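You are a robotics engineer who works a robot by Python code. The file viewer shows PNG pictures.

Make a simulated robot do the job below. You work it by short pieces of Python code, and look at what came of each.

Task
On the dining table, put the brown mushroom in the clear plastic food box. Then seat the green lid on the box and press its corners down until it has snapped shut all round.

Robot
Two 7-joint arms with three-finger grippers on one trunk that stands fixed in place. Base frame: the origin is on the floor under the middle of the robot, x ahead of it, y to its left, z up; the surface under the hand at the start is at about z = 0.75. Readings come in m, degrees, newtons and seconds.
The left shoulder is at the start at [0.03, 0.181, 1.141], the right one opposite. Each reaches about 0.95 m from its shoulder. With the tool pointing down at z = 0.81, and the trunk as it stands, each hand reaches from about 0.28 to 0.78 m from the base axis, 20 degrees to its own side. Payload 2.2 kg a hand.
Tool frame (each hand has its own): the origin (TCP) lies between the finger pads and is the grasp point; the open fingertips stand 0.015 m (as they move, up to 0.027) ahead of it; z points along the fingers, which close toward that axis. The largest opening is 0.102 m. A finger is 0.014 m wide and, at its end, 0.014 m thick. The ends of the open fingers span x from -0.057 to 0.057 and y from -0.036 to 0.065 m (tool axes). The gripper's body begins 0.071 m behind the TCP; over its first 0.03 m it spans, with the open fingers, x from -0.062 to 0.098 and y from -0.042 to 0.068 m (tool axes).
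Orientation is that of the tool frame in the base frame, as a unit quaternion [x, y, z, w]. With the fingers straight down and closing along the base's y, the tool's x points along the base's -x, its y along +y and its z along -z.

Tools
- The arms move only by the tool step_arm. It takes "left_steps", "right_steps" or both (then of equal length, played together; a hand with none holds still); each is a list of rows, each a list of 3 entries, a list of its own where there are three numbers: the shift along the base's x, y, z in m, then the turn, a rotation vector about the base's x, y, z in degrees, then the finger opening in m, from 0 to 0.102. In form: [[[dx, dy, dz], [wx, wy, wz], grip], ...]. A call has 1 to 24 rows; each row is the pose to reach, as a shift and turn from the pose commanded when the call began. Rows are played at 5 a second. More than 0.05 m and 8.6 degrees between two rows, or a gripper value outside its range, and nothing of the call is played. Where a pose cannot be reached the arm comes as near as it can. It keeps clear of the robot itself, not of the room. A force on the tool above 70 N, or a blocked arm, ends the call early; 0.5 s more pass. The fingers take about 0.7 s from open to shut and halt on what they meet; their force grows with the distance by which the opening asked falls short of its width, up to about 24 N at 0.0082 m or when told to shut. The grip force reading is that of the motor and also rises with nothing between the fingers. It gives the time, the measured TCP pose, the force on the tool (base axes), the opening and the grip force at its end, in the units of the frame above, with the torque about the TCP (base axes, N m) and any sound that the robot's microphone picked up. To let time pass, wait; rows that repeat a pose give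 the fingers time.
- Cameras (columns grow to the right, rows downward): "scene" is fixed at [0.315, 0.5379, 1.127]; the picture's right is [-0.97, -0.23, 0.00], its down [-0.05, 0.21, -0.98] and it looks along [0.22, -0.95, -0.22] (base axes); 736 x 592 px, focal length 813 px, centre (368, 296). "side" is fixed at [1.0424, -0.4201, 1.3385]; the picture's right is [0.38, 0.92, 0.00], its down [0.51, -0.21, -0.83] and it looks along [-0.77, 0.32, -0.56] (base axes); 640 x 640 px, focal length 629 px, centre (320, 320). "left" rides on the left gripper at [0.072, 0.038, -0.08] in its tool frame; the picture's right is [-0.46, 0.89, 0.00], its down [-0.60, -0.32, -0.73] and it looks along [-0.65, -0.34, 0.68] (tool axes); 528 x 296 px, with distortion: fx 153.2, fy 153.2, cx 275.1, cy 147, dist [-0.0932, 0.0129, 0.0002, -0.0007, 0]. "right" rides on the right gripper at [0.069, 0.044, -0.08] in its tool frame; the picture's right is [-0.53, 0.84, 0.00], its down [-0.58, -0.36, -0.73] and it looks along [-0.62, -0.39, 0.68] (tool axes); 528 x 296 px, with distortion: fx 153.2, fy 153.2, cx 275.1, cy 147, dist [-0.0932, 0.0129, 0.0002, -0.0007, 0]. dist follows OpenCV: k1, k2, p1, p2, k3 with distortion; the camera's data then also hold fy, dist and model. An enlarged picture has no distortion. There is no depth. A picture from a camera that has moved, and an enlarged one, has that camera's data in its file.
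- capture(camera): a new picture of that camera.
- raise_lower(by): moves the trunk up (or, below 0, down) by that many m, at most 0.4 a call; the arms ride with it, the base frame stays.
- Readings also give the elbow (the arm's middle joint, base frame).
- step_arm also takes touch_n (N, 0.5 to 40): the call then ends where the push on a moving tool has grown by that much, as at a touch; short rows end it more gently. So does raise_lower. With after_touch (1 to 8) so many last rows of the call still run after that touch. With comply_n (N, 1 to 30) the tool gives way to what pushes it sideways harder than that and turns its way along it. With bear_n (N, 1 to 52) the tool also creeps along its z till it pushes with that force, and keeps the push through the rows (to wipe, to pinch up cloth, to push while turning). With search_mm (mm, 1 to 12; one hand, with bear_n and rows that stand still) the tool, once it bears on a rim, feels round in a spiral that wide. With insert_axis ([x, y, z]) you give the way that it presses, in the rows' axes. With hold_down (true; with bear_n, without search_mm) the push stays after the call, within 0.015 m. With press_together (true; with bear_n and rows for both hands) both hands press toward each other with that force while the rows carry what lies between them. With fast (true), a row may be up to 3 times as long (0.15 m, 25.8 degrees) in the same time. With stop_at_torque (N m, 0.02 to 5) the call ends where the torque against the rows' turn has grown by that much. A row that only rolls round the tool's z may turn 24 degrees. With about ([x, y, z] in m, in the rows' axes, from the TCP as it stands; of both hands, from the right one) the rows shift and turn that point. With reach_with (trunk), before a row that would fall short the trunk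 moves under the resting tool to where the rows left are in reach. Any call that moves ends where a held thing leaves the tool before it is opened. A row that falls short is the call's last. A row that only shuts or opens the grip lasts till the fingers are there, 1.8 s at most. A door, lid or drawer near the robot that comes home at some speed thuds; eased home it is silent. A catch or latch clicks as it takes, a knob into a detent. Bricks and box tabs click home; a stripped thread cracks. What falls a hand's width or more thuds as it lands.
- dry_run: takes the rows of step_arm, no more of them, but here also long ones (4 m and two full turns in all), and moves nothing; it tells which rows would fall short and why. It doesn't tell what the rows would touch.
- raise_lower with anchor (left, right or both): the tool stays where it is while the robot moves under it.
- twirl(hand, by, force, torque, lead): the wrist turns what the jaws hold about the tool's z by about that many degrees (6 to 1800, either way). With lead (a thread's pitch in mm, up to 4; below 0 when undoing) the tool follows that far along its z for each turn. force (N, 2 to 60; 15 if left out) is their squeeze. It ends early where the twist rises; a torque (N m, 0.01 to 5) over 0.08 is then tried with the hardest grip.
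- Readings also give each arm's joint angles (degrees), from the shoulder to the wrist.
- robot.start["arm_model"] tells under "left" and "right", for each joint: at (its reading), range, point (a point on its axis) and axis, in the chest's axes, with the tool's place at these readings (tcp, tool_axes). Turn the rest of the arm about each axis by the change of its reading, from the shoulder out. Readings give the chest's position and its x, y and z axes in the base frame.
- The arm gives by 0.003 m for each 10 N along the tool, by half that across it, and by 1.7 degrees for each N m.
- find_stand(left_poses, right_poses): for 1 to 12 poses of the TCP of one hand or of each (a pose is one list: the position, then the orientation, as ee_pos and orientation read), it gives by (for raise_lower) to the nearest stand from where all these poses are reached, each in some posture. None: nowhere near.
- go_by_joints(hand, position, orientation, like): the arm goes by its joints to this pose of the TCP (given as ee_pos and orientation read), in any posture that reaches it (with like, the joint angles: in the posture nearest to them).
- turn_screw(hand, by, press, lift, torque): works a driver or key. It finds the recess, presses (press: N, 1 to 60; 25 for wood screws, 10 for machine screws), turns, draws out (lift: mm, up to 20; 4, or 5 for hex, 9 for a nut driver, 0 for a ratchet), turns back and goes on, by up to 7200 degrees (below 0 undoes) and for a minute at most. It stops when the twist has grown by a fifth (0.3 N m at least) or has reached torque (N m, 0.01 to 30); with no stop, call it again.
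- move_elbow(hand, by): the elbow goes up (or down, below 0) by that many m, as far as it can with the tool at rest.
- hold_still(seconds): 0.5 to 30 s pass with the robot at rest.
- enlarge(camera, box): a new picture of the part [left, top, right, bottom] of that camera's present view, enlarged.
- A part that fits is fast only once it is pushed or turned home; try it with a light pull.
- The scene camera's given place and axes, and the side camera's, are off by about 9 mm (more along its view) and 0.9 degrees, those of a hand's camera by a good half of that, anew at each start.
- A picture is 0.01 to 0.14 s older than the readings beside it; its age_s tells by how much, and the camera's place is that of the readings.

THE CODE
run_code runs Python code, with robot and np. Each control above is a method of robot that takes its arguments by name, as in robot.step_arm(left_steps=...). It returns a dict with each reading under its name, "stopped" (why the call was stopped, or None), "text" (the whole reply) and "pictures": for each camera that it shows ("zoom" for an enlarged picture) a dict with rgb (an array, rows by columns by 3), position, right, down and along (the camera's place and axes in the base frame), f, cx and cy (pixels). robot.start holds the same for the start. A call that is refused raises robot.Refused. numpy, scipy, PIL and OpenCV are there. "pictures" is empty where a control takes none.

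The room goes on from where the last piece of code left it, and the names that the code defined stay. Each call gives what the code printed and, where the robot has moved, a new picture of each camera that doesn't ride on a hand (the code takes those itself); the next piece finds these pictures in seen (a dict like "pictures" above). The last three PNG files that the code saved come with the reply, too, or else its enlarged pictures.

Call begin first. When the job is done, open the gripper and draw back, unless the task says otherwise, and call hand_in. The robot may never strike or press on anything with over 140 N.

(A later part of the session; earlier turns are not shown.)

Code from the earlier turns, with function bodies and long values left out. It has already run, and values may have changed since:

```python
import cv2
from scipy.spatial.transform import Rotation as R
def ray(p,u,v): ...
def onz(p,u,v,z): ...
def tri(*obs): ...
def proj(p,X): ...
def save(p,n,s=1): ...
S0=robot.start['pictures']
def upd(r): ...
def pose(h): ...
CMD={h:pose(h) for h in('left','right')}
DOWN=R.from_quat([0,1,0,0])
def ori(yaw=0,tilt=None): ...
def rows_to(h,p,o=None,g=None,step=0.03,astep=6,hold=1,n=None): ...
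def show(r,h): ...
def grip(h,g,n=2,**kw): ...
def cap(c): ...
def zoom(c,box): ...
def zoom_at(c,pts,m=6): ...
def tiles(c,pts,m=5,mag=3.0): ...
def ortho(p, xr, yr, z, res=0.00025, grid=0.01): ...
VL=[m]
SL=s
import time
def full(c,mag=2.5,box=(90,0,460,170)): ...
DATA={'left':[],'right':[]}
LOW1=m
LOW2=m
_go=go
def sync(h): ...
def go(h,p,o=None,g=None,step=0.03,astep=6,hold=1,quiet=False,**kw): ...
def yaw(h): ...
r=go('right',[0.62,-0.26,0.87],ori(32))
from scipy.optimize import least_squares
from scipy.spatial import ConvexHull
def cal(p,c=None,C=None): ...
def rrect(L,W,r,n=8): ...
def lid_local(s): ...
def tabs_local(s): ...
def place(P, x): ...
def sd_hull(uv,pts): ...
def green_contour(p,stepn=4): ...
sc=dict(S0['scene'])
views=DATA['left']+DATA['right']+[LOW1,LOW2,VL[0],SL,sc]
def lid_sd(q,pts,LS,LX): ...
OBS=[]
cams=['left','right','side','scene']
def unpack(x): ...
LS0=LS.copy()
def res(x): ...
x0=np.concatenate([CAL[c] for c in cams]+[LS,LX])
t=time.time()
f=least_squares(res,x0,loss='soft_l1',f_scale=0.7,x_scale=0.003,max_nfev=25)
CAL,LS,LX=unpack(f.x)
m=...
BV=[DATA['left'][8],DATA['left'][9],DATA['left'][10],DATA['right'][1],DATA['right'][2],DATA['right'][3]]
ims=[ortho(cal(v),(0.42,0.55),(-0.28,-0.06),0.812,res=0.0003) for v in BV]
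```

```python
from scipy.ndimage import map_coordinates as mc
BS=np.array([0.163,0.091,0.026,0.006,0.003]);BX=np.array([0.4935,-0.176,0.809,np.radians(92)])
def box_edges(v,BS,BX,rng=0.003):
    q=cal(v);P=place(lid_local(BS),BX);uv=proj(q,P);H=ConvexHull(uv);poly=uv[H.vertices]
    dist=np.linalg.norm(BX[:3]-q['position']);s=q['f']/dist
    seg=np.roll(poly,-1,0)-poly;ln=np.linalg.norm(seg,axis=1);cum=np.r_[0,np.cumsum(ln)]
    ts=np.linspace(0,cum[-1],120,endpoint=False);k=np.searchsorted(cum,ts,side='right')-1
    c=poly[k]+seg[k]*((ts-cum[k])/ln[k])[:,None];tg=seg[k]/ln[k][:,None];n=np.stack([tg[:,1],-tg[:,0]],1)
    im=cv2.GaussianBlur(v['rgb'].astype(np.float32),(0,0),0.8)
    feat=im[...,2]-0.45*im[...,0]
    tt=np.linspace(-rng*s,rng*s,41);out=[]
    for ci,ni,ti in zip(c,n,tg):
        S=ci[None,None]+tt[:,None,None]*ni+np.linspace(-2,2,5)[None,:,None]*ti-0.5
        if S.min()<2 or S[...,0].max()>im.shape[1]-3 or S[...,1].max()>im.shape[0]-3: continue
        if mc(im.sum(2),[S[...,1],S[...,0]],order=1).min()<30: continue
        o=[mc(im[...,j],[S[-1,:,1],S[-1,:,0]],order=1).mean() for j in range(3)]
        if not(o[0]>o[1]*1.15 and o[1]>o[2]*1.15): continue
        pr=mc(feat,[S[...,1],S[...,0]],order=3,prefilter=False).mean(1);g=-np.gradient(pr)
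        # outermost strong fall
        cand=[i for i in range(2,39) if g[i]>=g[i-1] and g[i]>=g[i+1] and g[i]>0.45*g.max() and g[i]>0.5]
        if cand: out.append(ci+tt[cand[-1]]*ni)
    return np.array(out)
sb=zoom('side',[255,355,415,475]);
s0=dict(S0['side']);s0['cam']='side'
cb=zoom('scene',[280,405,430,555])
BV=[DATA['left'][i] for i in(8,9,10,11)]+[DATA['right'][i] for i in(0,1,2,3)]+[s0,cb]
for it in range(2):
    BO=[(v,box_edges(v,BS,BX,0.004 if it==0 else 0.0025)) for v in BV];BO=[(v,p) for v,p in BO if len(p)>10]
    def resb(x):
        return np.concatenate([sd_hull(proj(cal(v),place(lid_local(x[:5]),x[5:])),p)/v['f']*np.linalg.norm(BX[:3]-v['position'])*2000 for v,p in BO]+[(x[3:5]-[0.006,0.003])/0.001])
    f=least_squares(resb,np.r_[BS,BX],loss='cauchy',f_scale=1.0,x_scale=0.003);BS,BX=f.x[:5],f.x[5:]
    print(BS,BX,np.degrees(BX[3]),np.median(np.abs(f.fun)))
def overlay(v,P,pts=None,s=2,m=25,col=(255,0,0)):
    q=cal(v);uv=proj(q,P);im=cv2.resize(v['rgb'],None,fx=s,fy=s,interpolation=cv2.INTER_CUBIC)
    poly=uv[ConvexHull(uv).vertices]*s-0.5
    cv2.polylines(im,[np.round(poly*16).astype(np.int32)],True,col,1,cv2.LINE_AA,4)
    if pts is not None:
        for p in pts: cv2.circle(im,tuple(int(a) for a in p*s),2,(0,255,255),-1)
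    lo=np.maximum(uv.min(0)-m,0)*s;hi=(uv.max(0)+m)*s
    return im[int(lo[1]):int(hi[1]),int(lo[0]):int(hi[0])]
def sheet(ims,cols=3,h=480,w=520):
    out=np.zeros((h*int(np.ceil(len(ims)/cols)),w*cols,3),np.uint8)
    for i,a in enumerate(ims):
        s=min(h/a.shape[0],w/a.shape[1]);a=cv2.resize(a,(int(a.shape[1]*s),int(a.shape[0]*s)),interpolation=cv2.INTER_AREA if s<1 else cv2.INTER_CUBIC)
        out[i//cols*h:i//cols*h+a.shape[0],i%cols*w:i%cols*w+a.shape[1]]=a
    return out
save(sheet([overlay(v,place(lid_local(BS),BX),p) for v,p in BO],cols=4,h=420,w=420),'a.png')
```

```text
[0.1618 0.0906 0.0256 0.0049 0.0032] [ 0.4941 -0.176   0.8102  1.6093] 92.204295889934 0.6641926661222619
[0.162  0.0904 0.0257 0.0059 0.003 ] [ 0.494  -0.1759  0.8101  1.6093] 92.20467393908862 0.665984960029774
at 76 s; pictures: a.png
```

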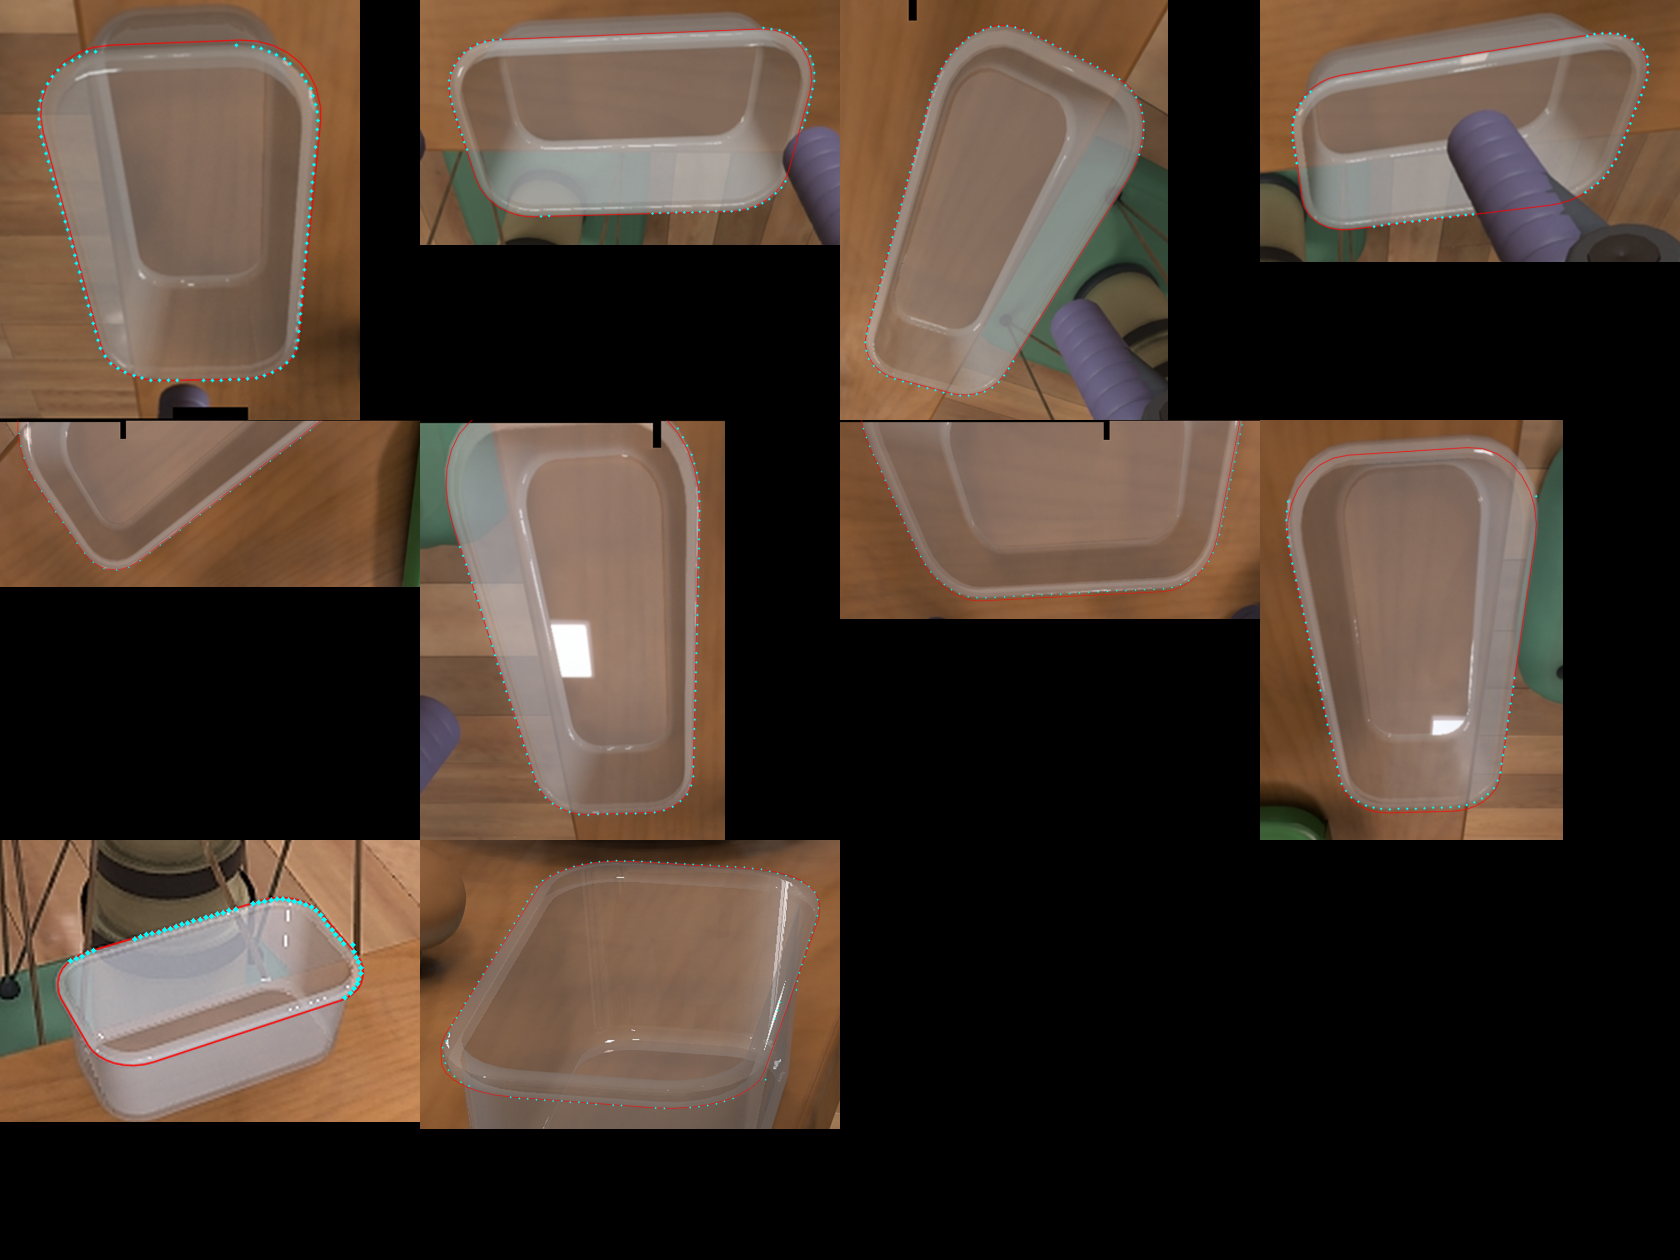

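```python
BO=[(v,box_edges(v,BS,BX,0.0045)) for v in BV];BO=[(v,p) for v,p in BO if len(p)>10]
OBS2=[(v,p[::2]) for v,p in OBS]
def unpack2(x): return {c:x[6*i:6*i+6] for i,c in enumerate(cams)},x[24:33],x[33:37],x[37:42],x[42:46]
def res2(x):
    C,s,lx,bs,bx=unpack2(x);o=[]
    for v,pts in OBS2: o.append(lid_sd(cal(v,C=C),pts,s,lx)/v['f']*np.linalg.norm(LX[:3]-v['position'])*1500)
    for v,p in BO: o.append(sd_hull(proj(cal(v,C=C),place(lid_local(bs),bx)),p)/v['f']*np.linalg.norm(BX[:3]-v['position'])*1500)
    for c in cams: o.append(C[c]/np.array([.004]*3+[.007]*3)*(1 if c in('left','right') else .6))
    o.append((s-LS0)/0.003);o.append((bs[3:5]-[0.006,0.003])/0.001)
    return np.concatenate(o)
f=least_squares(res2,np.concatenate([CAL[c] for c in cams]+[LS,LX,BS,BX]),loss='soft_l1',f_scale=1.5,x_scale=0.003,max_nfev=20)
CAL,LS,LX,BS,BX=unpack2(f.x);print(CAL,LS,LX,BS,BX,np.median(np.abs(f.fun)),sep='\n')
def finger_pts(tp,to,k,w=0.1,z0=-0.025,z1=0.015,r=0.007):
    a=np.radians(90+120*k);c=(w/2+0.007)*np.array([np.cos(a),np.sin(a)])
    t=np.linspace(0,2*np.pi,24,endpoint=False)
    P=np.concatenate([np.c_[c[0]+r*np.cos(t),c[1]+r*np.sin(t),np.full(24,z)] for z in(z0,z1)])
    return to.apply(P)+tp
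def draw(v,Ps,s=1.5,col=(255,0,0)):
    q=cal(v);im=cv2.resize(v['rgb'],None,fx=s,fy=s,interpolation=cv2.INTER_CUBIC)
    for P in Ps:
        uv=proj(q,P);poly=uv[ConvexHull(uv).vertices]*s-0.5
        cv2.polylines(im,[np.round(poly*16).astype(np.int32)],True,col,1,cv2.LINE_AA,4)
    return im
ims=[draw(v,[finger_pts(v['tp'],v['to'],k) for k in range(3)]+[place(lid_local(LS),LX),place(lid_local(BS),BX)],1.3) for v in(DATA['left'][8],DATA['right'][3])]
save(np.concatenate(ims,0),'a.png')
mz=zoom('scene',[250,405,320,465]);save(mz,'b.png')
print(tri((cal(DATA['right'][0]),570,334),(cal(DATA['right'][1]),695,387),(cal(DATA['right'][8]),497,234),(cal(DATA['left'][8]),696,479),(cal(sc),283.5,433)))
print({k:v for k,v in mz.items() if k!='rgb'})
```

```text
{'left': array([ 0.0061,  0.0057, -0.0088, -0.0013, -0.0065, -0.0002]), 'right': array([ 0.0038,  0.0081,  0.0031, -0.0119, -0.0039, -0.0032]), 'side': array([-0.0029, -0.0034, -0.0022, -0.0039, -0.0003,  0.0035]), 'scene': array([-0.0016, -0.0166, -0.0041, -0.0084,  0.0017,  0.0095])}
[ 0.1697  0.0983  0.0299  0.0174  0.0047  0.0508 -0.0005  0.0016  0.028 ]
[ 0.6508 -0.0002  0.7818 -0.0025]
[0.1621 0.0905 0.0256 0.0032 0.0005]
[ 0.4939 -0.1762  0.814   1.614 ]
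0.6376373763011867
(array([ 0.61  , -0.289 ,  0.7801]), [0.0009053076181257094, 0.0008067938062901066, 0.002037101565834051, 0.0009742465993145384, 0.0010943760304629984])
{'position': array([0.315 , 0.5379, 1.127 ]), 'right': array([-0.9733, -0.2294,  0.    ]), 'down': array([-0.0504,  0.2138, -0.9756]), 'along': array([ 0.2238, -0.9496, -0.2196]), 'f': 8024.1, 'cx': 1186.9, 'cy': -1075.5, 'age_s': 0.072, 'cam': 'scene'}
at 76 s; pictures: a.png, b.png
```

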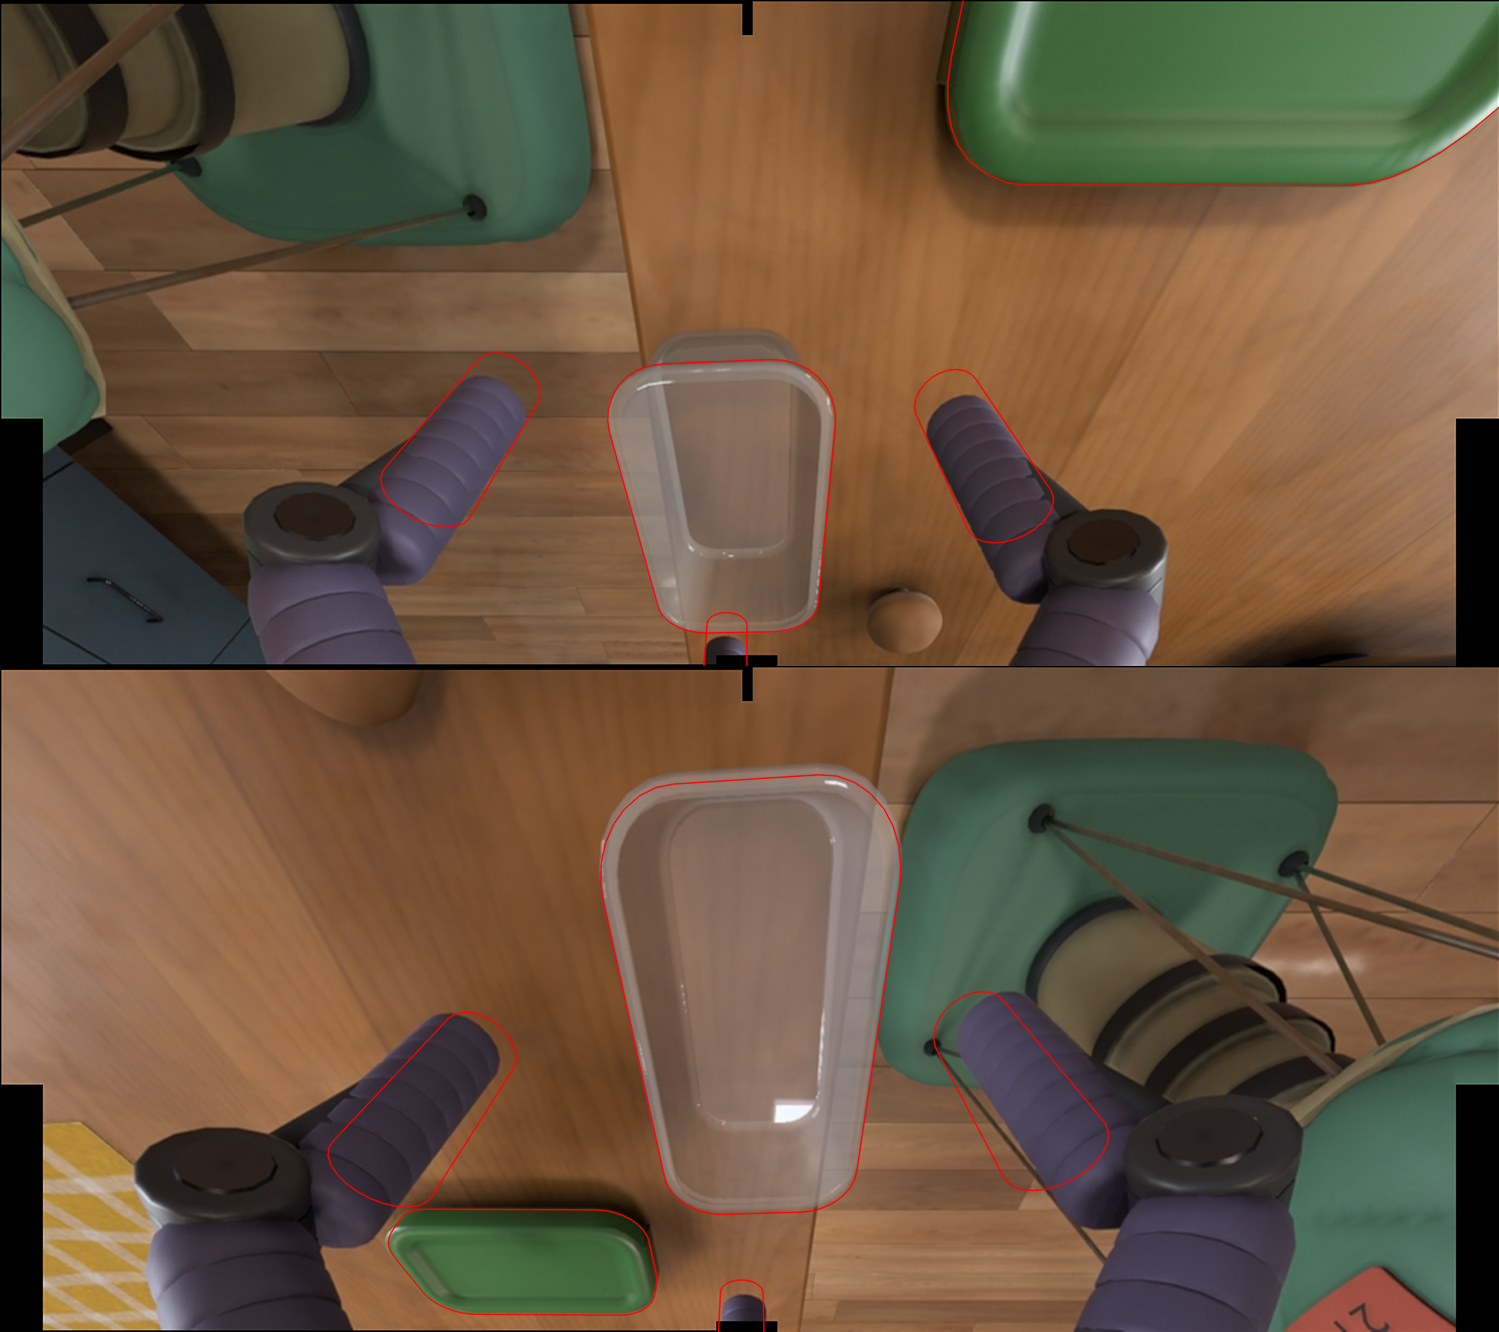

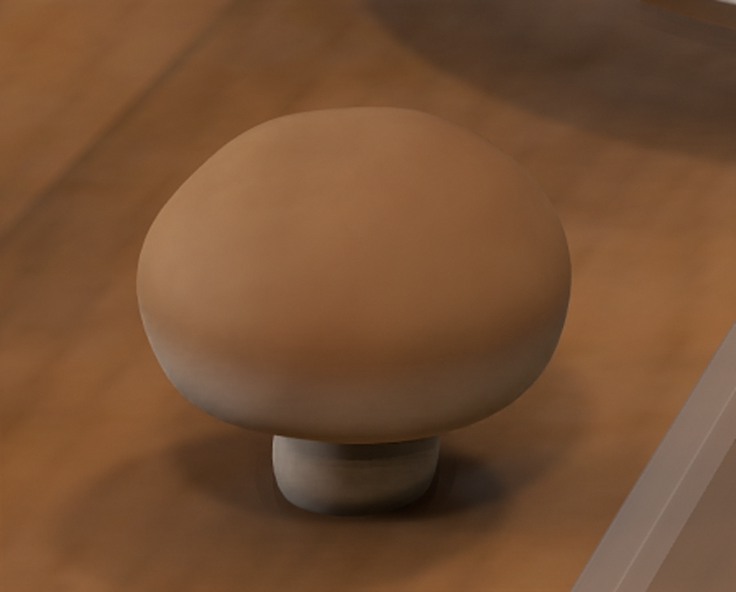

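```python
def finger_loc(k,rc,r,ztip,z0=-0.025,fil=0.003):
    a=np.radians(90+120*k);c=rc*np.array([np.cos(a),np.sin(a)]);t=np.linspace(0,2*np.pi,32,endpoint=False)
    rings=[(r,z0)]+[(r-fil*(1-np.cos(b)),ztip-fil+fil*np.sin(b)) for b in np.linspace(0,np.pi/2,4)]
    return np.concatenate([np.c_[c[0]+q*np.cos(t),c[1]+q*np.sin(t),np.full(32,z)] for q,z in rings])
def purple_pts(v):
    im=cv2.GaussianBlur(v['rgb'].astype(np.float32),(0,0),0.7);r_,g_,b_=im[...,0],im[...,1],im[...,2]
    mk=((b_>g_*1.02)&(b_>r_*0.8)&(im.sum(2)>40)).astype(np.uint8);mk=cv2.morphologyEx(mk,cv2.MORPH_OPEN,np.ones((3,3)))
    cs,_=cv2.findContours(mk,cv2.RETR_EXTERNAL,cv2.CHAIN_APPROX_NONE);out=[]
    gy,gx=np.gradient(cv2.GaussianBlur(mk.astype(np.float32),(0,0),2))
    for c in cs:
        if len(c)<40: continue
        c=c[::3,0].astype(float);j,i=c[:,0].astype(int),c[:,1].astype(int)
        n=-np.stack([gx[i,j],gy[i,j]],1);n/=np.linalg.norm(n,axis=1,keepdims=True)+1e-9
        ts=np.linspace(-4,4,33);S=c[:,None]+ts[None,:,None]*n[:,None]
        D=mc(r_-b_,[S[...,1],S[...,0]],order=1);lo=D[:,:4].mean(1);hi=D[:,-4:].mean(1);ok=(hi-lo>25)&(hi>25)
        fr=np.clip((D-lo[:,None])/(hi-lo+1e-6)[:,None],0,1);t=4-fr.mean(1)*8.25+0.125
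        out.append((c+t[:,None]*n+0.5)[ok])
    return np.concatenate(out)
FO=[]
for v in [DATA['left'][i] for i in(0,3,5,6)]+[DATA['right'][i] for i in(0,2,8,9,10)]:
    p=purple_pts(v);q=cal(v)
    for k in range(3):
        P=v['to'].apply(finger_loc(k,0.057,0.007,0.0155))+v['tp']
        d=sd_hull(proj(q,P),p);lim=proj(q,v['to'].apply(finger_loc(k,0.057,0.0001,-0.006,z0=-0.006,fil=0).mean(0))+v['tp'])[0,1]
        sel=(np.abs(d)<25)&(p[:,1]<lim)&(p[:,1]<500)
        if sel.sum()>3: FO.append((v,k,p[sel]))
print([(v['cam'],k,len(p)) for v,k,p in FO])
def res3(x):
    C=unpack2(x)[0];rc,rr,fil=x[46:49];o=[res2(x[:46])]
    for v,k,p in FO:
        P=v['to'].apply(finger_loc(k,rc,rr,0.0155,fil=fil))+v['tp']
        o.append(sd_hull(proj(cal(v,C=C),P),p)/v['f']*0.11*2000)
    o.append([(rc-0.057)/0.0003,(rr-0.007)/0.0003,(fil-0.003)/0.0005])
    return np.concatenate(o)
f=least_squares(res3,np.concatenate([CAL[c] for c in cams]+[LS,LX,BS,BX,[0.057,0.007,0.003]]),loss='soft_l1',f_scale=1.5,x_scale=0.003,max_nfev=20)
CAL,LS,LX,BS,BX=unpack2(f.x);FG=f.x[46:];print(CAL,LS,LX,BS,BX,FG,np.median(np.abs(f.fun)),sep='\n')
ims=[draw(v,[v['to'].apply(finger_loc(k,FG[0],FG[1],0.0155,fil=FG[2]))+v['tp'] for k in range(3)]+[place(lid_local(LS),LX),place(lid_local(BS),BX)],1.3) for v in(DATA['left'][8],DATA['right'][3])]
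save(np.concatenate(ims,0),'a.png')
print(tri((cal(DATA['right'][0]),570,334),(cal(DATA['right'][1]),695,387),(cal(DATA['right'][8]),497,234),(cal(DATA['left'][8]),696,479),(cal(sc),283.5,433)))
```

```text
[('left', 0, 39), ('left', 1, 11), ('left', 2, 39), ('left', 0, 43), ('left', 2, 43), ('left', 0, 40), ('left', 2, 42), ('left', 0, 39), ('left', 2, 34), ('right', 0, 48), ('right', 1, 16), ('right', 2, 43), ('right', 0, 27), ('right', 1, 16), ('right', 2, 52), ('right', 0, 47), ('right', 1, 16), ('right', 2, 51), ('right', 0, 47), ('right', 1, 15), ('right', 2, 48), ('right', 0, 15), ('right', 1, 16), ('right', 2, 25)]
{'left': array([ 0.0049, -0.0001, -0.0038, -0.0025, -0.0029,  0.001 ]), 'right': array([ 0.0038,  0.003 ,  0.0083, -0.0106, -0.0036, -0.0038]), 'side': array([-0.0011,  0.0028,  0.0018, -0.0036, -0.0024,  0.0041]), 'scene': array([-0.0008, -0.0076, -0.0029, -0.006 ,  0.0009,  0.0098])}
[ 0.1696  0.0981  0.0298  0.0175  0.0048  0.0508 -0.0005  0.0017  0.0281]
[ 0.6507 -0.0002  0.7745 -0.0011]
[0.1623 0.0907 0.0257 0.0038 0.0014]
[ 0.4939 -0.1761  0.8071  1.6165]
[0.0584 0.0072 0.014 ]
0.7093774294938707
(array([ 0.61  , -0.2888,  0.773 ]), [0.0009046054322736396, 0.0006825515376093414, 0.0020579859918836113, 0.0010293251495604584, 0.0010994982717605706])
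at 76 s; pictures: a.png
```

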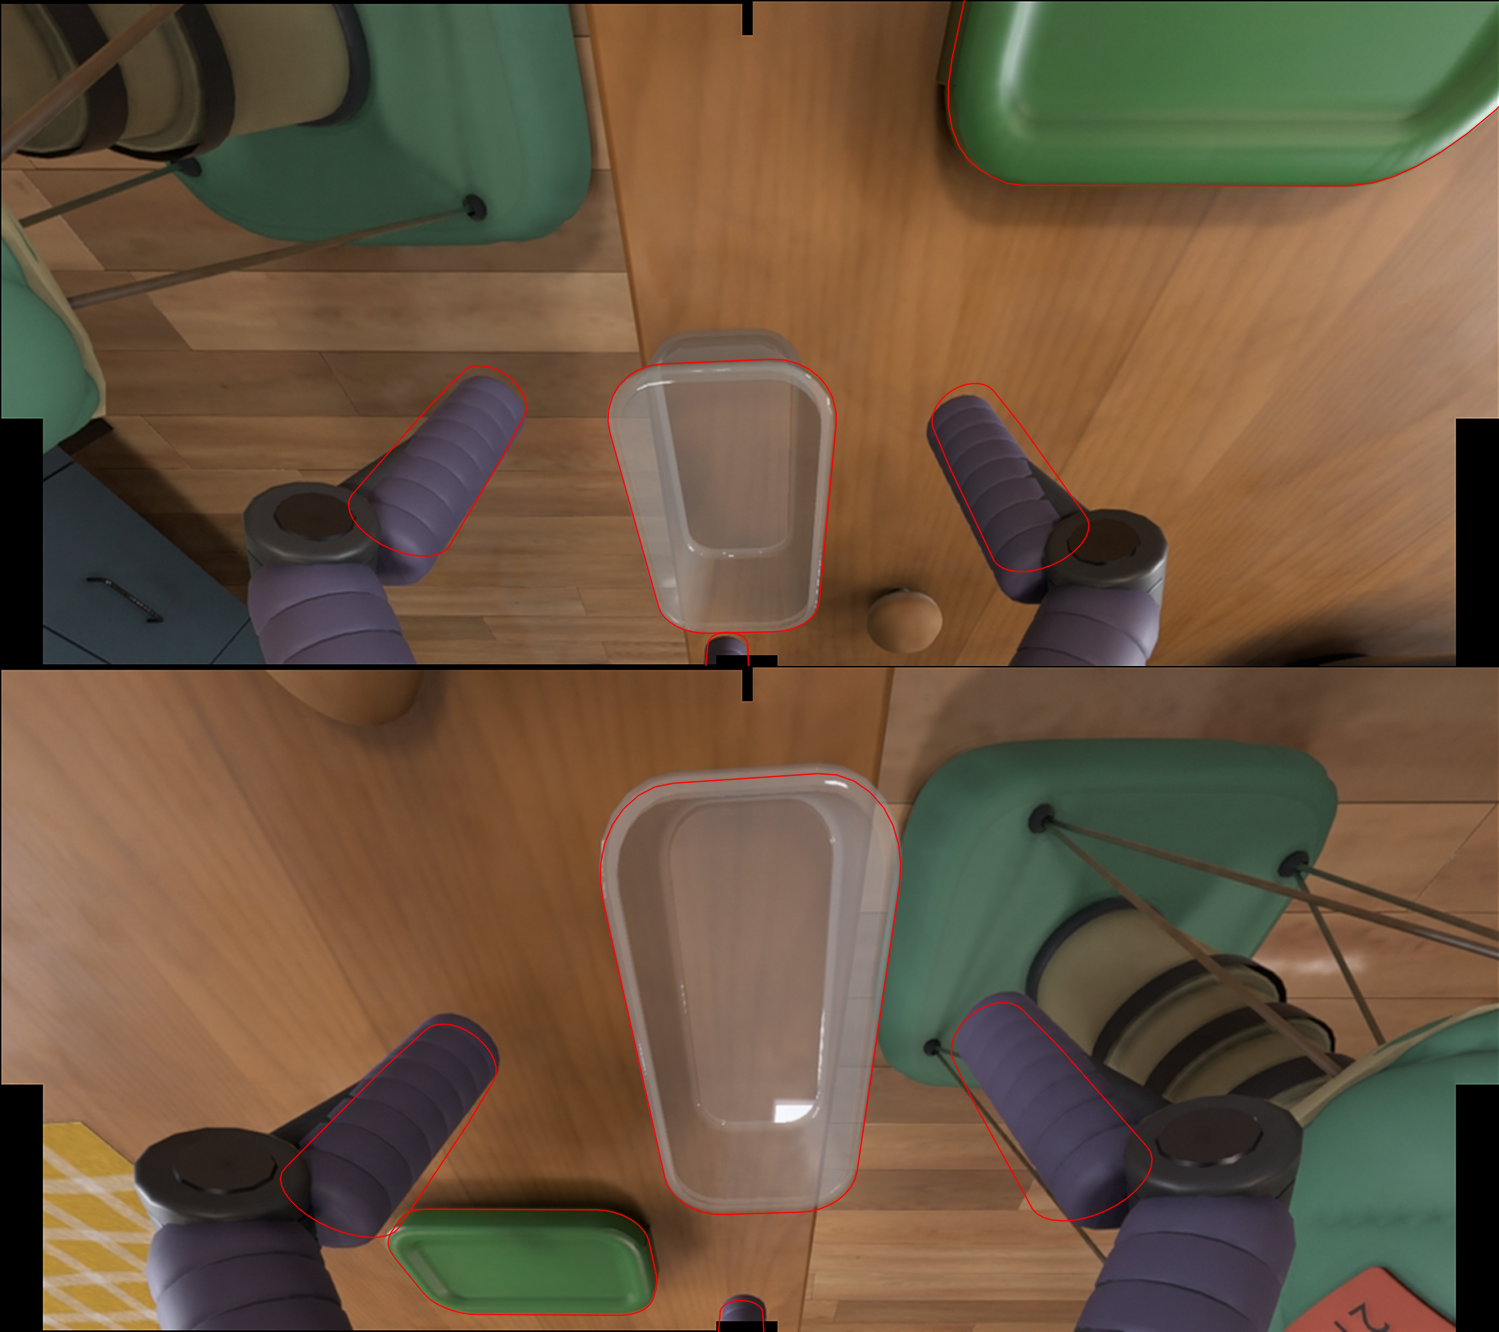

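```python
_cal=cal
OFF={'left':np.zeros(3),'right':np.zeros(3)}
def cal(p,c=None,C=None,O=None):
    q=_cal(p,c,C);c=c or p['cam']
    if c in OFF: q['position']=q['position']+(O or OFF)[c]
    return q
def res4(x):
    global OFF
    OFF={'left':-x[46:49]/2,'right':x[46:49]/2}
    C=unpack2(x)[0];o=[res2(x[:46])]
    for v,k,p in FO:
        P=v['to'].apply(finger_loc(k,x[49],0.007,0.0155,fil=0.003))+v['tp']
        o.append(sd_hull(proj(_cal(v,C=C),P),p)/v['f']*0.11*2000)
    o.append(x[46:49]/0.003);o.append([(x[49]-0.057)/0.0003])
    return np.concatenate(o)
f=least_squares(res4,np.concatenate([CAL[c] for c in cams]+[LS,LX,BS,BX,[0,0,0,0.057]]),loss='soft_l1',f_scale=1.5,x_scale=0.003,max_nfev=20)
res4(f.x);CAL,LS,LX,BS,BX=unpack2(f.x);print(CAL,OFF,f.x[49],LS,LX,BS,BX,np.median(np.abs(f.fun)),sep='\n')
ims=[draw(v,[v['to'].apply(finger_loc(k,f.x[49],0.007,0.0155))+v['tp']+OFF[v['cam']] for k in range(3)]+[place(lid_local(LS),LX),place(lid_local(BS),BX)],1.3) for v in(DATA['left'][8],DATA['right'][3])]
save(np.concatenate(ims,0),'a.png')
MU,e=tri((cal(DATA['right'][0]),570,334),(cal(DATA['right'][1]),695,387),(cal(DATA['right'][8]),497,234),(cal(DATA['left'][8]),696,479),(cal(sc),283.5,433));print(MU,e)
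q=cal(mz)
def ony(p,u,v,y):
    o,d=ray(p,u,v);return o+d*(y-o[1])/d[1]
for u,v in[(137,285),(572,280),(355,107),(355,497)]: print(ony(q,u,v,MU[1]))
```

```text
{'left': array([ 0.0048,  0.0014, -0.0046,  0.0002, -0.0019, -0.0018]), 'right': array([ 0.0037,  0.0044,  0.0072, -0.0098, -0.0027, -0.0054]), 'side': array([ 0.0003,  0.0007,  0.001 , -0.0049, -0.0047,  0.0018]), 'scene': array([ 0.0002, -0.0149, -0.0019, -0.0129, -0.001 ,  0.0064])}
{'left': array([-0.0003, -0.0007,  0.0004]), 'right': array([ 0.0003,  0.0007, -0.0004])}
0.05836565705880263
[ 0.1696  0.0974  0.0298  0.0161  0.0016  0.0506 -0.0008  0.0006  0.0272]
[ 0.6504 -0.0002  0.7748  0.0032]
[0.1626 0.091  0.0259 0.0025 0.0014]
[ 0.494  -0.1765  0.8083  1.6171]
0.6609636171205506
[ 0.6102 -0.2883  0.7741] [0.0010096841382560033, 0.0008755235422647598, 0.0017876598179268688, 0.0014743088459636354, 0.0011441771107889818]
[ 0.6379 -0.2883  0.7697]
[ 0.5845 -0.2883  0.7752]
[ 0.6103 -0.2883  0.7942]
[ 0.6118 -0.2883  0.7455]
at 76 s; pictures: a.png
```

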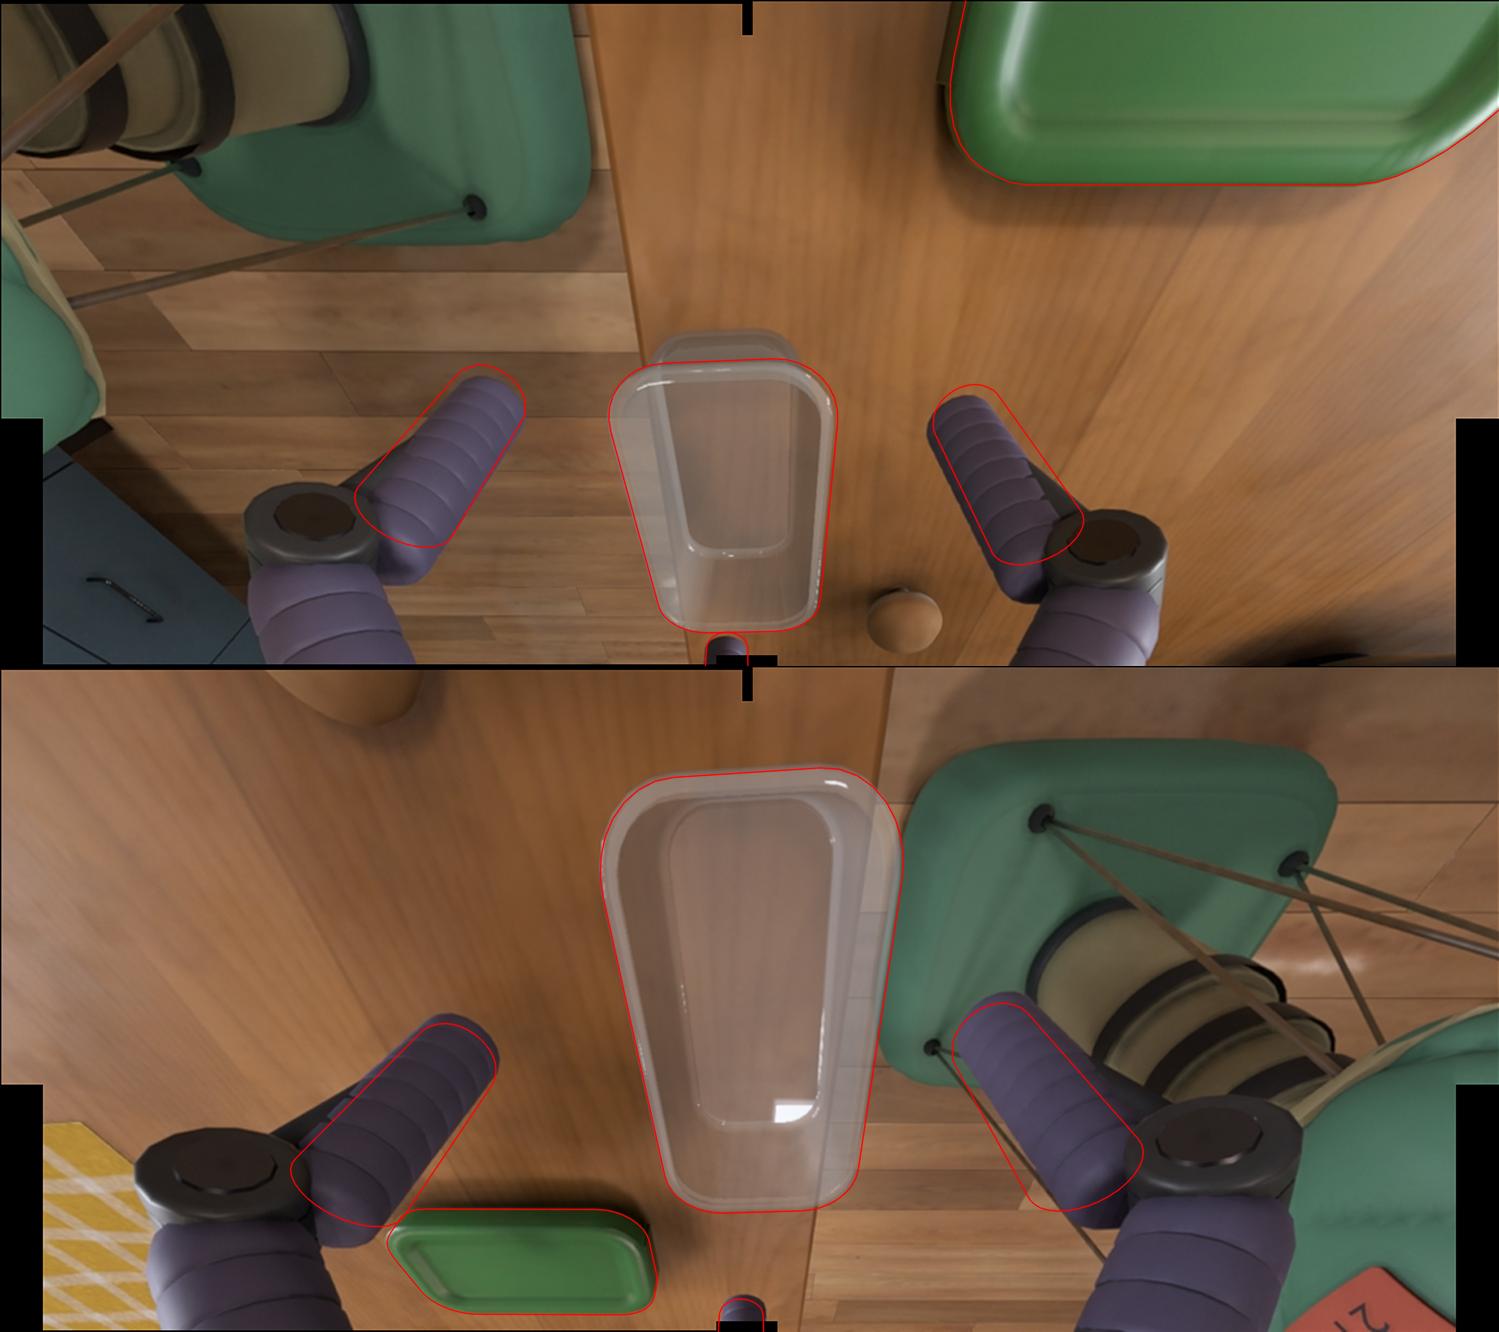

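```python
def gn(fun,x,it=12,c=1.0,h=5e-5,nprior=0,verbose=True):
    x=x.copy();lam=1e-4
    def cost(r):
        a=r[:len(r)-nprior];return (c*c*np.log1p((a/c)**2)).sum()+(r[len(r)-nprior:]**2).sum()
    r=fun(x)
    for i in range(it):
        J=np.stack([(fun(x+h*e)-r)/h for e in np.eye(len(x))],1)
        for _ in range(6):
            dx=np.zeros(len(x))
            for _ in range(8):
                rl=r+J@dx;w=1/(1+(rl/c)**2)
                if nprior: w[-nprior:]=1
                A=J.T@(J*w[:,None]);dx=-np.linalg.solve(A+lam*np.diag(np.diag(A))*1e-2+1e-6*np.eye(len(x)),J.T@(w*r))
            r2=fun(x+dx)
            if cost(r2)<cost(r): break
            lam*=20
        else: break
        d=cost(r)-cost(r2);x+=dx;r=r2;lam/=10
        if verbose: print(i,round(cost(r),1),end='; ')
        if d<0.2: break
    return x,r
def res5(x):
    global OFF
    OFF={'left':-x[46:49]/2,'right':x[46:49]/2}
    C,s,lx,bs,bx=unpack2(x);o=[]
    for v,pts in OBS2: o.append(lid_sd(cal(v,C=C),pts,s,lx)/v['f']*np.linalg.norm(LX[:3]-v['position'])*1200)
    for v,p in BO: o.append(sd_hull(proj(cal(v,C=C),place(lid_local(bs),bx)),p)/v['f']*np.linalg.norm(BX[:3]-v['position'])*1200)
    for v,k,p in FO:
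        P=v['to'].apply(finger_loc(k,x[49],0.007,0.0155,fil=0.003))+v['tp']
        o.append(sd_hull(proj(_cal(v,C=C),P),p)/v['f']*0.11*2000)
    for c in cams: o.append(C[c]/np.array([.004]*3+[.007]*3)*(2 if c in('left','right') else 1.5))
    o.append((s-LS0)/0.001);o.append((bs[3:5]-[0.006,0.003])/0.0003)
    o.append(x[46:49]/0.002);o.append([(x[49]-0.057)/0.0003])
    return np.concatenate(o)
x=np.concatenate([CAL[c] for c in cams]+[LS,LX,BS,BX,[0,0,0,0.057]]);x[28]=0.005
t=time.time();x,r=gn(res5,x,it=14,c=1.5,nprior=24+9+2+4);print(time.time()-t)
res5(x);CAL,LS,LX,BS,BX=unpack2(x);print(CAL,OFF,x[49],LS,LX,BS,BX,np.median(np.abs(r)),sep='\n')
ims=[draw(v,[v['to'].apply(finger_loc(k,x[49],0.007,0.0155))+v['tp']+OFF[v['cam']] for k in range(3)]+[place(lid_local(LS),LX),place(lid_local(BS),BX)],1.3) for v in(DATA['left'][8],DATA['right'][3])]
save(np.concatenate(ims,0),'a.png')
MU,e=tri((cal(DATA['right'][0]),570,334),(cal(DATA['right'][1]),695,387),(cal(DATA['right'][8]),497,234),(cal(DATA['left'][8]),696,479),(cal(sc),283.5,433));print(MU,e)
for u,v in[(137,285),(572,280),(355,107),(355,497)]: print(ony(cal(mz),u,v,MU[1]))
```

```text
0 2981.8; 1 2968.6; 21.698485612869263
{'left': array([ 0.0047,  0.0014, -0.0046,  0.0005, -0.0014, -0.0019]), 'right': array([ 0.0035,  0.0044,  0.0071, -0.0106, -0.0018, -0.0049]), 'side': array([ 0.0001,  0.001 ,  0.0002, -0.0043, -0.0046,  0.002 ]), 'scene': array([-0.0015, -0.0041, -0.003 ,  0.0004,  0.0018,  0.0106])}
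{'left': array([-0.0003, -0.0007,  0.0006]), 'right': array([ 0.0003,  0.0007, -0.0006])}
0.05841847879499174
[0.169  0.0972 0.0292 0.0168 0.0022 0.0499 0.0001 0.0017 0.0271]
[ 0.6505 -0.0003  0.7754  0.0031]
[0.1624 0.0909 0.0258 0.0053 0.0032]
[ 0.4941 -0.1767  0.8098  1.6174]
0.534997748657832
[ 0.6096 -0.2876  0.7758] [0.0008748778009098094, 0.0010478061931324654, 0.001973818597306869, 0.000647781612790597, 0.0006628355585263051]
[ 0.637  -0.2876  0.7726]
[ 0.5838 -0.2876  0.7776]
[ 0.6094 -0.2876  0.7968]
[ 0.6111 -0.2876  0.7484]
at 76 s; pictures: a.png
```

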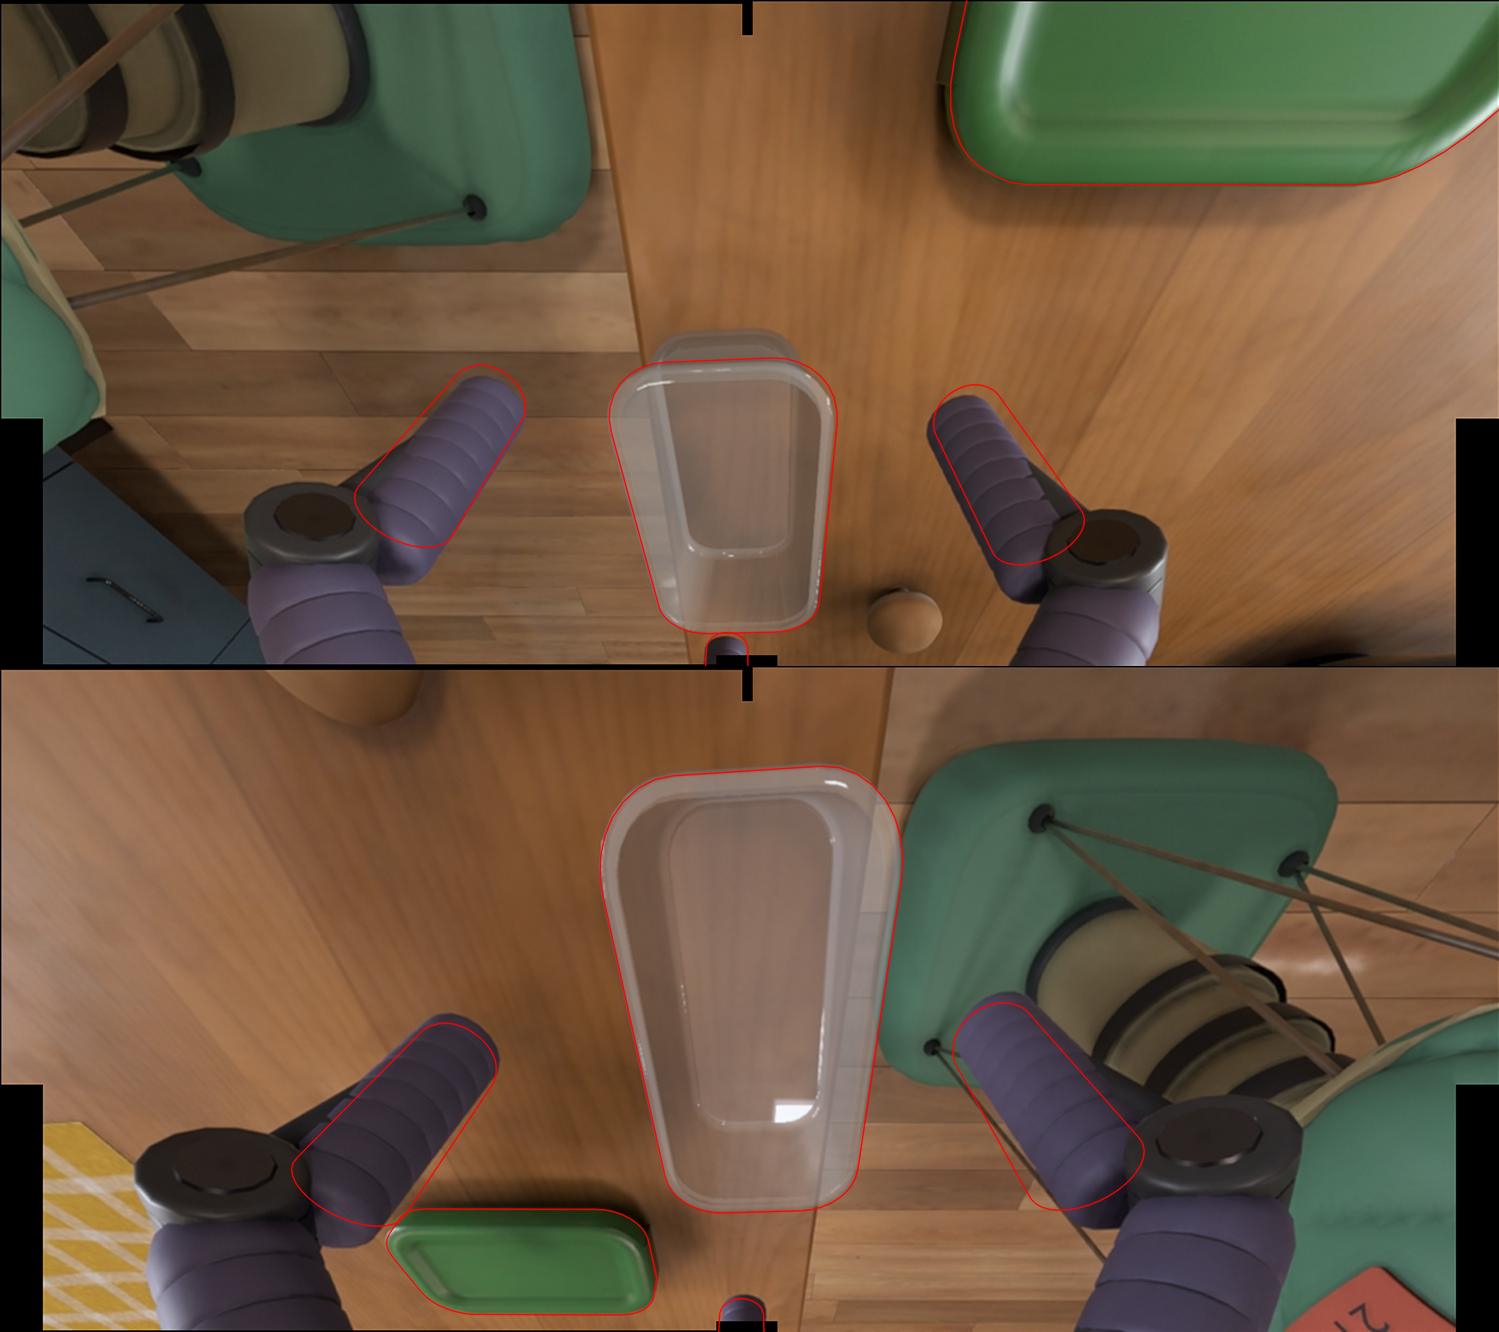

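```python
_cal0=_cal
FS={c:0.0 for c in cams}
def _cal(p,c=None,C=None):
    q=_cal0(p,c,C);q['f']=p['f']*(1+FS[c or p['cam']]);return q
def res6(x):
    for i,c in enumerate(cams): FS[c]=x[50+i]
    return np.r_[res5(x[:50]),x[50:54]/0.01]
x_old=x.copy()
x6,r=gn(res6,np.r_[x,0,0,0,0],it=14,c=1.5,nprior=24+9+2+4+4)
res6(x6);print(FS,unpack2(x6),OFF,x6[49],np.median(np.abs(r)),sep='\n')
C6=unpack2(x6)[0]
for v,k,p in FO[:3]+FO[9:12]:
    P=v['to'].apply(finger_loc(k,x6[49],0.007,0.0155,fil=0.003))+v['tp'];print(v['cam'],k,np.round(sd_hull(proj(_cal(v,C=C6),P),p),0))
```

```text
0 2956.4; 1 2951.4; {'left': np.float64(0.0016443308631519781), 'right': np.float64(0.0035366422083006107), 'side': np.float64(-0.0009287710564102495), 'scene': np.float64(-0.00501211255466945)}
({'left': array([ 0.0048,  0.0014, -0.005 ,  0.0001, -0.0015, -0.0018]), 'right': array([ 0.0035,  0.0046,  0.0065, -0.0101, -0.0019, -0.005 ]), 'side': array([ 0.0002,  0.001 ,  0.0009, -0.0042, -0.0047,  0.002 ]), 'scene': array([-0.0014, -0.0039, -0.0001,  0.0009,  0.0017,  0.0105])}, array([0.1689, 0.0973, 0.0291, 0.0168, 0.0023, 0.0498, 0.0001, 0.0016,
       0.0272]), array([ 0.6504, -0.0003,  0.7756,  0.0028]), array([0.1625, 0.091 , 0.0258, 0.0053, 0.0032]), array([ 0.494 , -0.1767,  0.8099,  1.6174]))
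{'left': array([-0.0003, -0.0007,  0.0005]), 'right': array([ 0.0003,  0.0007, -0.0005])}
0.058569016115482514
0.5260797628062519
left 0 [-2. -2. -2. -2. -3. -3. -3. -3. -3. -4. -3. -3. -3. -3. -3. -3. -3. -3.
 -3.  2.  2.  2.  2.  2.  2.  2.  1.  1.  1.  1.  1.  1.  1.  1.  0. -0.
 -0. -1. -1.]
left 1 [ 0. -0. -1. -1. -2.  3.  2.  2.  1.  1.  0.]
left 2 [-2. -3. -3. -4. -5. -6. -6. -5. -5. -5. -5. -5. -5. -5. -5. -4. -4. -5.
 -5.  4.  4.  5.  5.  5.  5.  6.  5.  5.  5.  4.  4.  3.  2.  2.  1.  0.
 -1. -1. -1.]
right 0 [ 1.  1.  1.  1.  2.  1.  1.  1.  1.  1.  1.  1.  1.  1.  1.  1.  1.  0.
 -0. -0. -0. -1. -1. -1.  3.  2.  2.  2.  2.  2.  1.  1.  1.  1.  1.  0.
  0.  0. -0. -1. -1. -0.  0.  1.  1.  1.  1.  1.]
right 1 [ 0.  0.  1.  0. -0. -1. -1.  2.  2.  2.  1.  1.  1.  1.  1.  0.]
right 2 [-0. -1. -1. -2. -2. -2. -2. -2. -1. -1. -1. -1. -1. -0.  0.  0.  1.  2.
  2.  2.  2.  2.  2.  2.  3.  3.  2.  2.  2.  2.  2.  2.  1.  1.  1.  1.
  1.  1.  0.  0.  0. -0. -0.]
at 76 s; pictures: none, as the robot has not moved
```

```python
CAL,LS,LX,BS,BX=unpack2(x6)
go('left',[0.50,0.25,1.08],ori(-30))
go('right',[MU[0],MU[1],0.86],ori(32.6),g=0.08)
def fix(h,p,o=None,tol=0.0007):
    # nudge so that the measured pose (with the arm's offset) is p
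    pm,om=pose(h);o=o or CMD[h][1];CMD[h]=(pm+OFF[h],om)
    if np.linalg.norm(CMD[h][0]-p)>tol or np.degrees((om*o.inv()).magnitude())>0.4: return go(h,p,o)
    CMD[h]=(np.array(p,float),o)
fix('right',[MU[0],MU[1],0.86])
go('right',[MU[0],MU[1],0.793],step=0.012)
z=zoom('scene',[220,330,350,470]);save(z,'a.png')
save(full('right',2,box=(150,20,400,220)),'b.png',1.5)
```

```text
left stop: None pos [0.5019 0.2496 1.0812] F [0.3, 0.0, -0.2] T [0.02, 0.01, -0.01] w 0.1 gf 0.0 t 78.1 {}
right stop: None pos [ 0.6096 -0.2865  0.8603] F [0.0, -0.4, 0.1] T [0.0, -0.02, 0.0] w 0.0778 gf 0.1 t 81.1 {}
right stop: None pos [ 0.6108 -0.2873  0.8611] F [1.0, -1.0, 0.1] T [0.0, -0.01, 0.03] w 0.0778 gf 0.1 t 81.8 {}
right stop: None pos [ 0.6107 -0.2884  0.7938] F [-0.4, -0.8, -0.5] T [0.02, -0.02, 0.03] w 0.0778 gf 0.1 t 83.5 {'heard': 'thud, thud'}
at 84 s; pictures: scene, side, a.png, b.png
```

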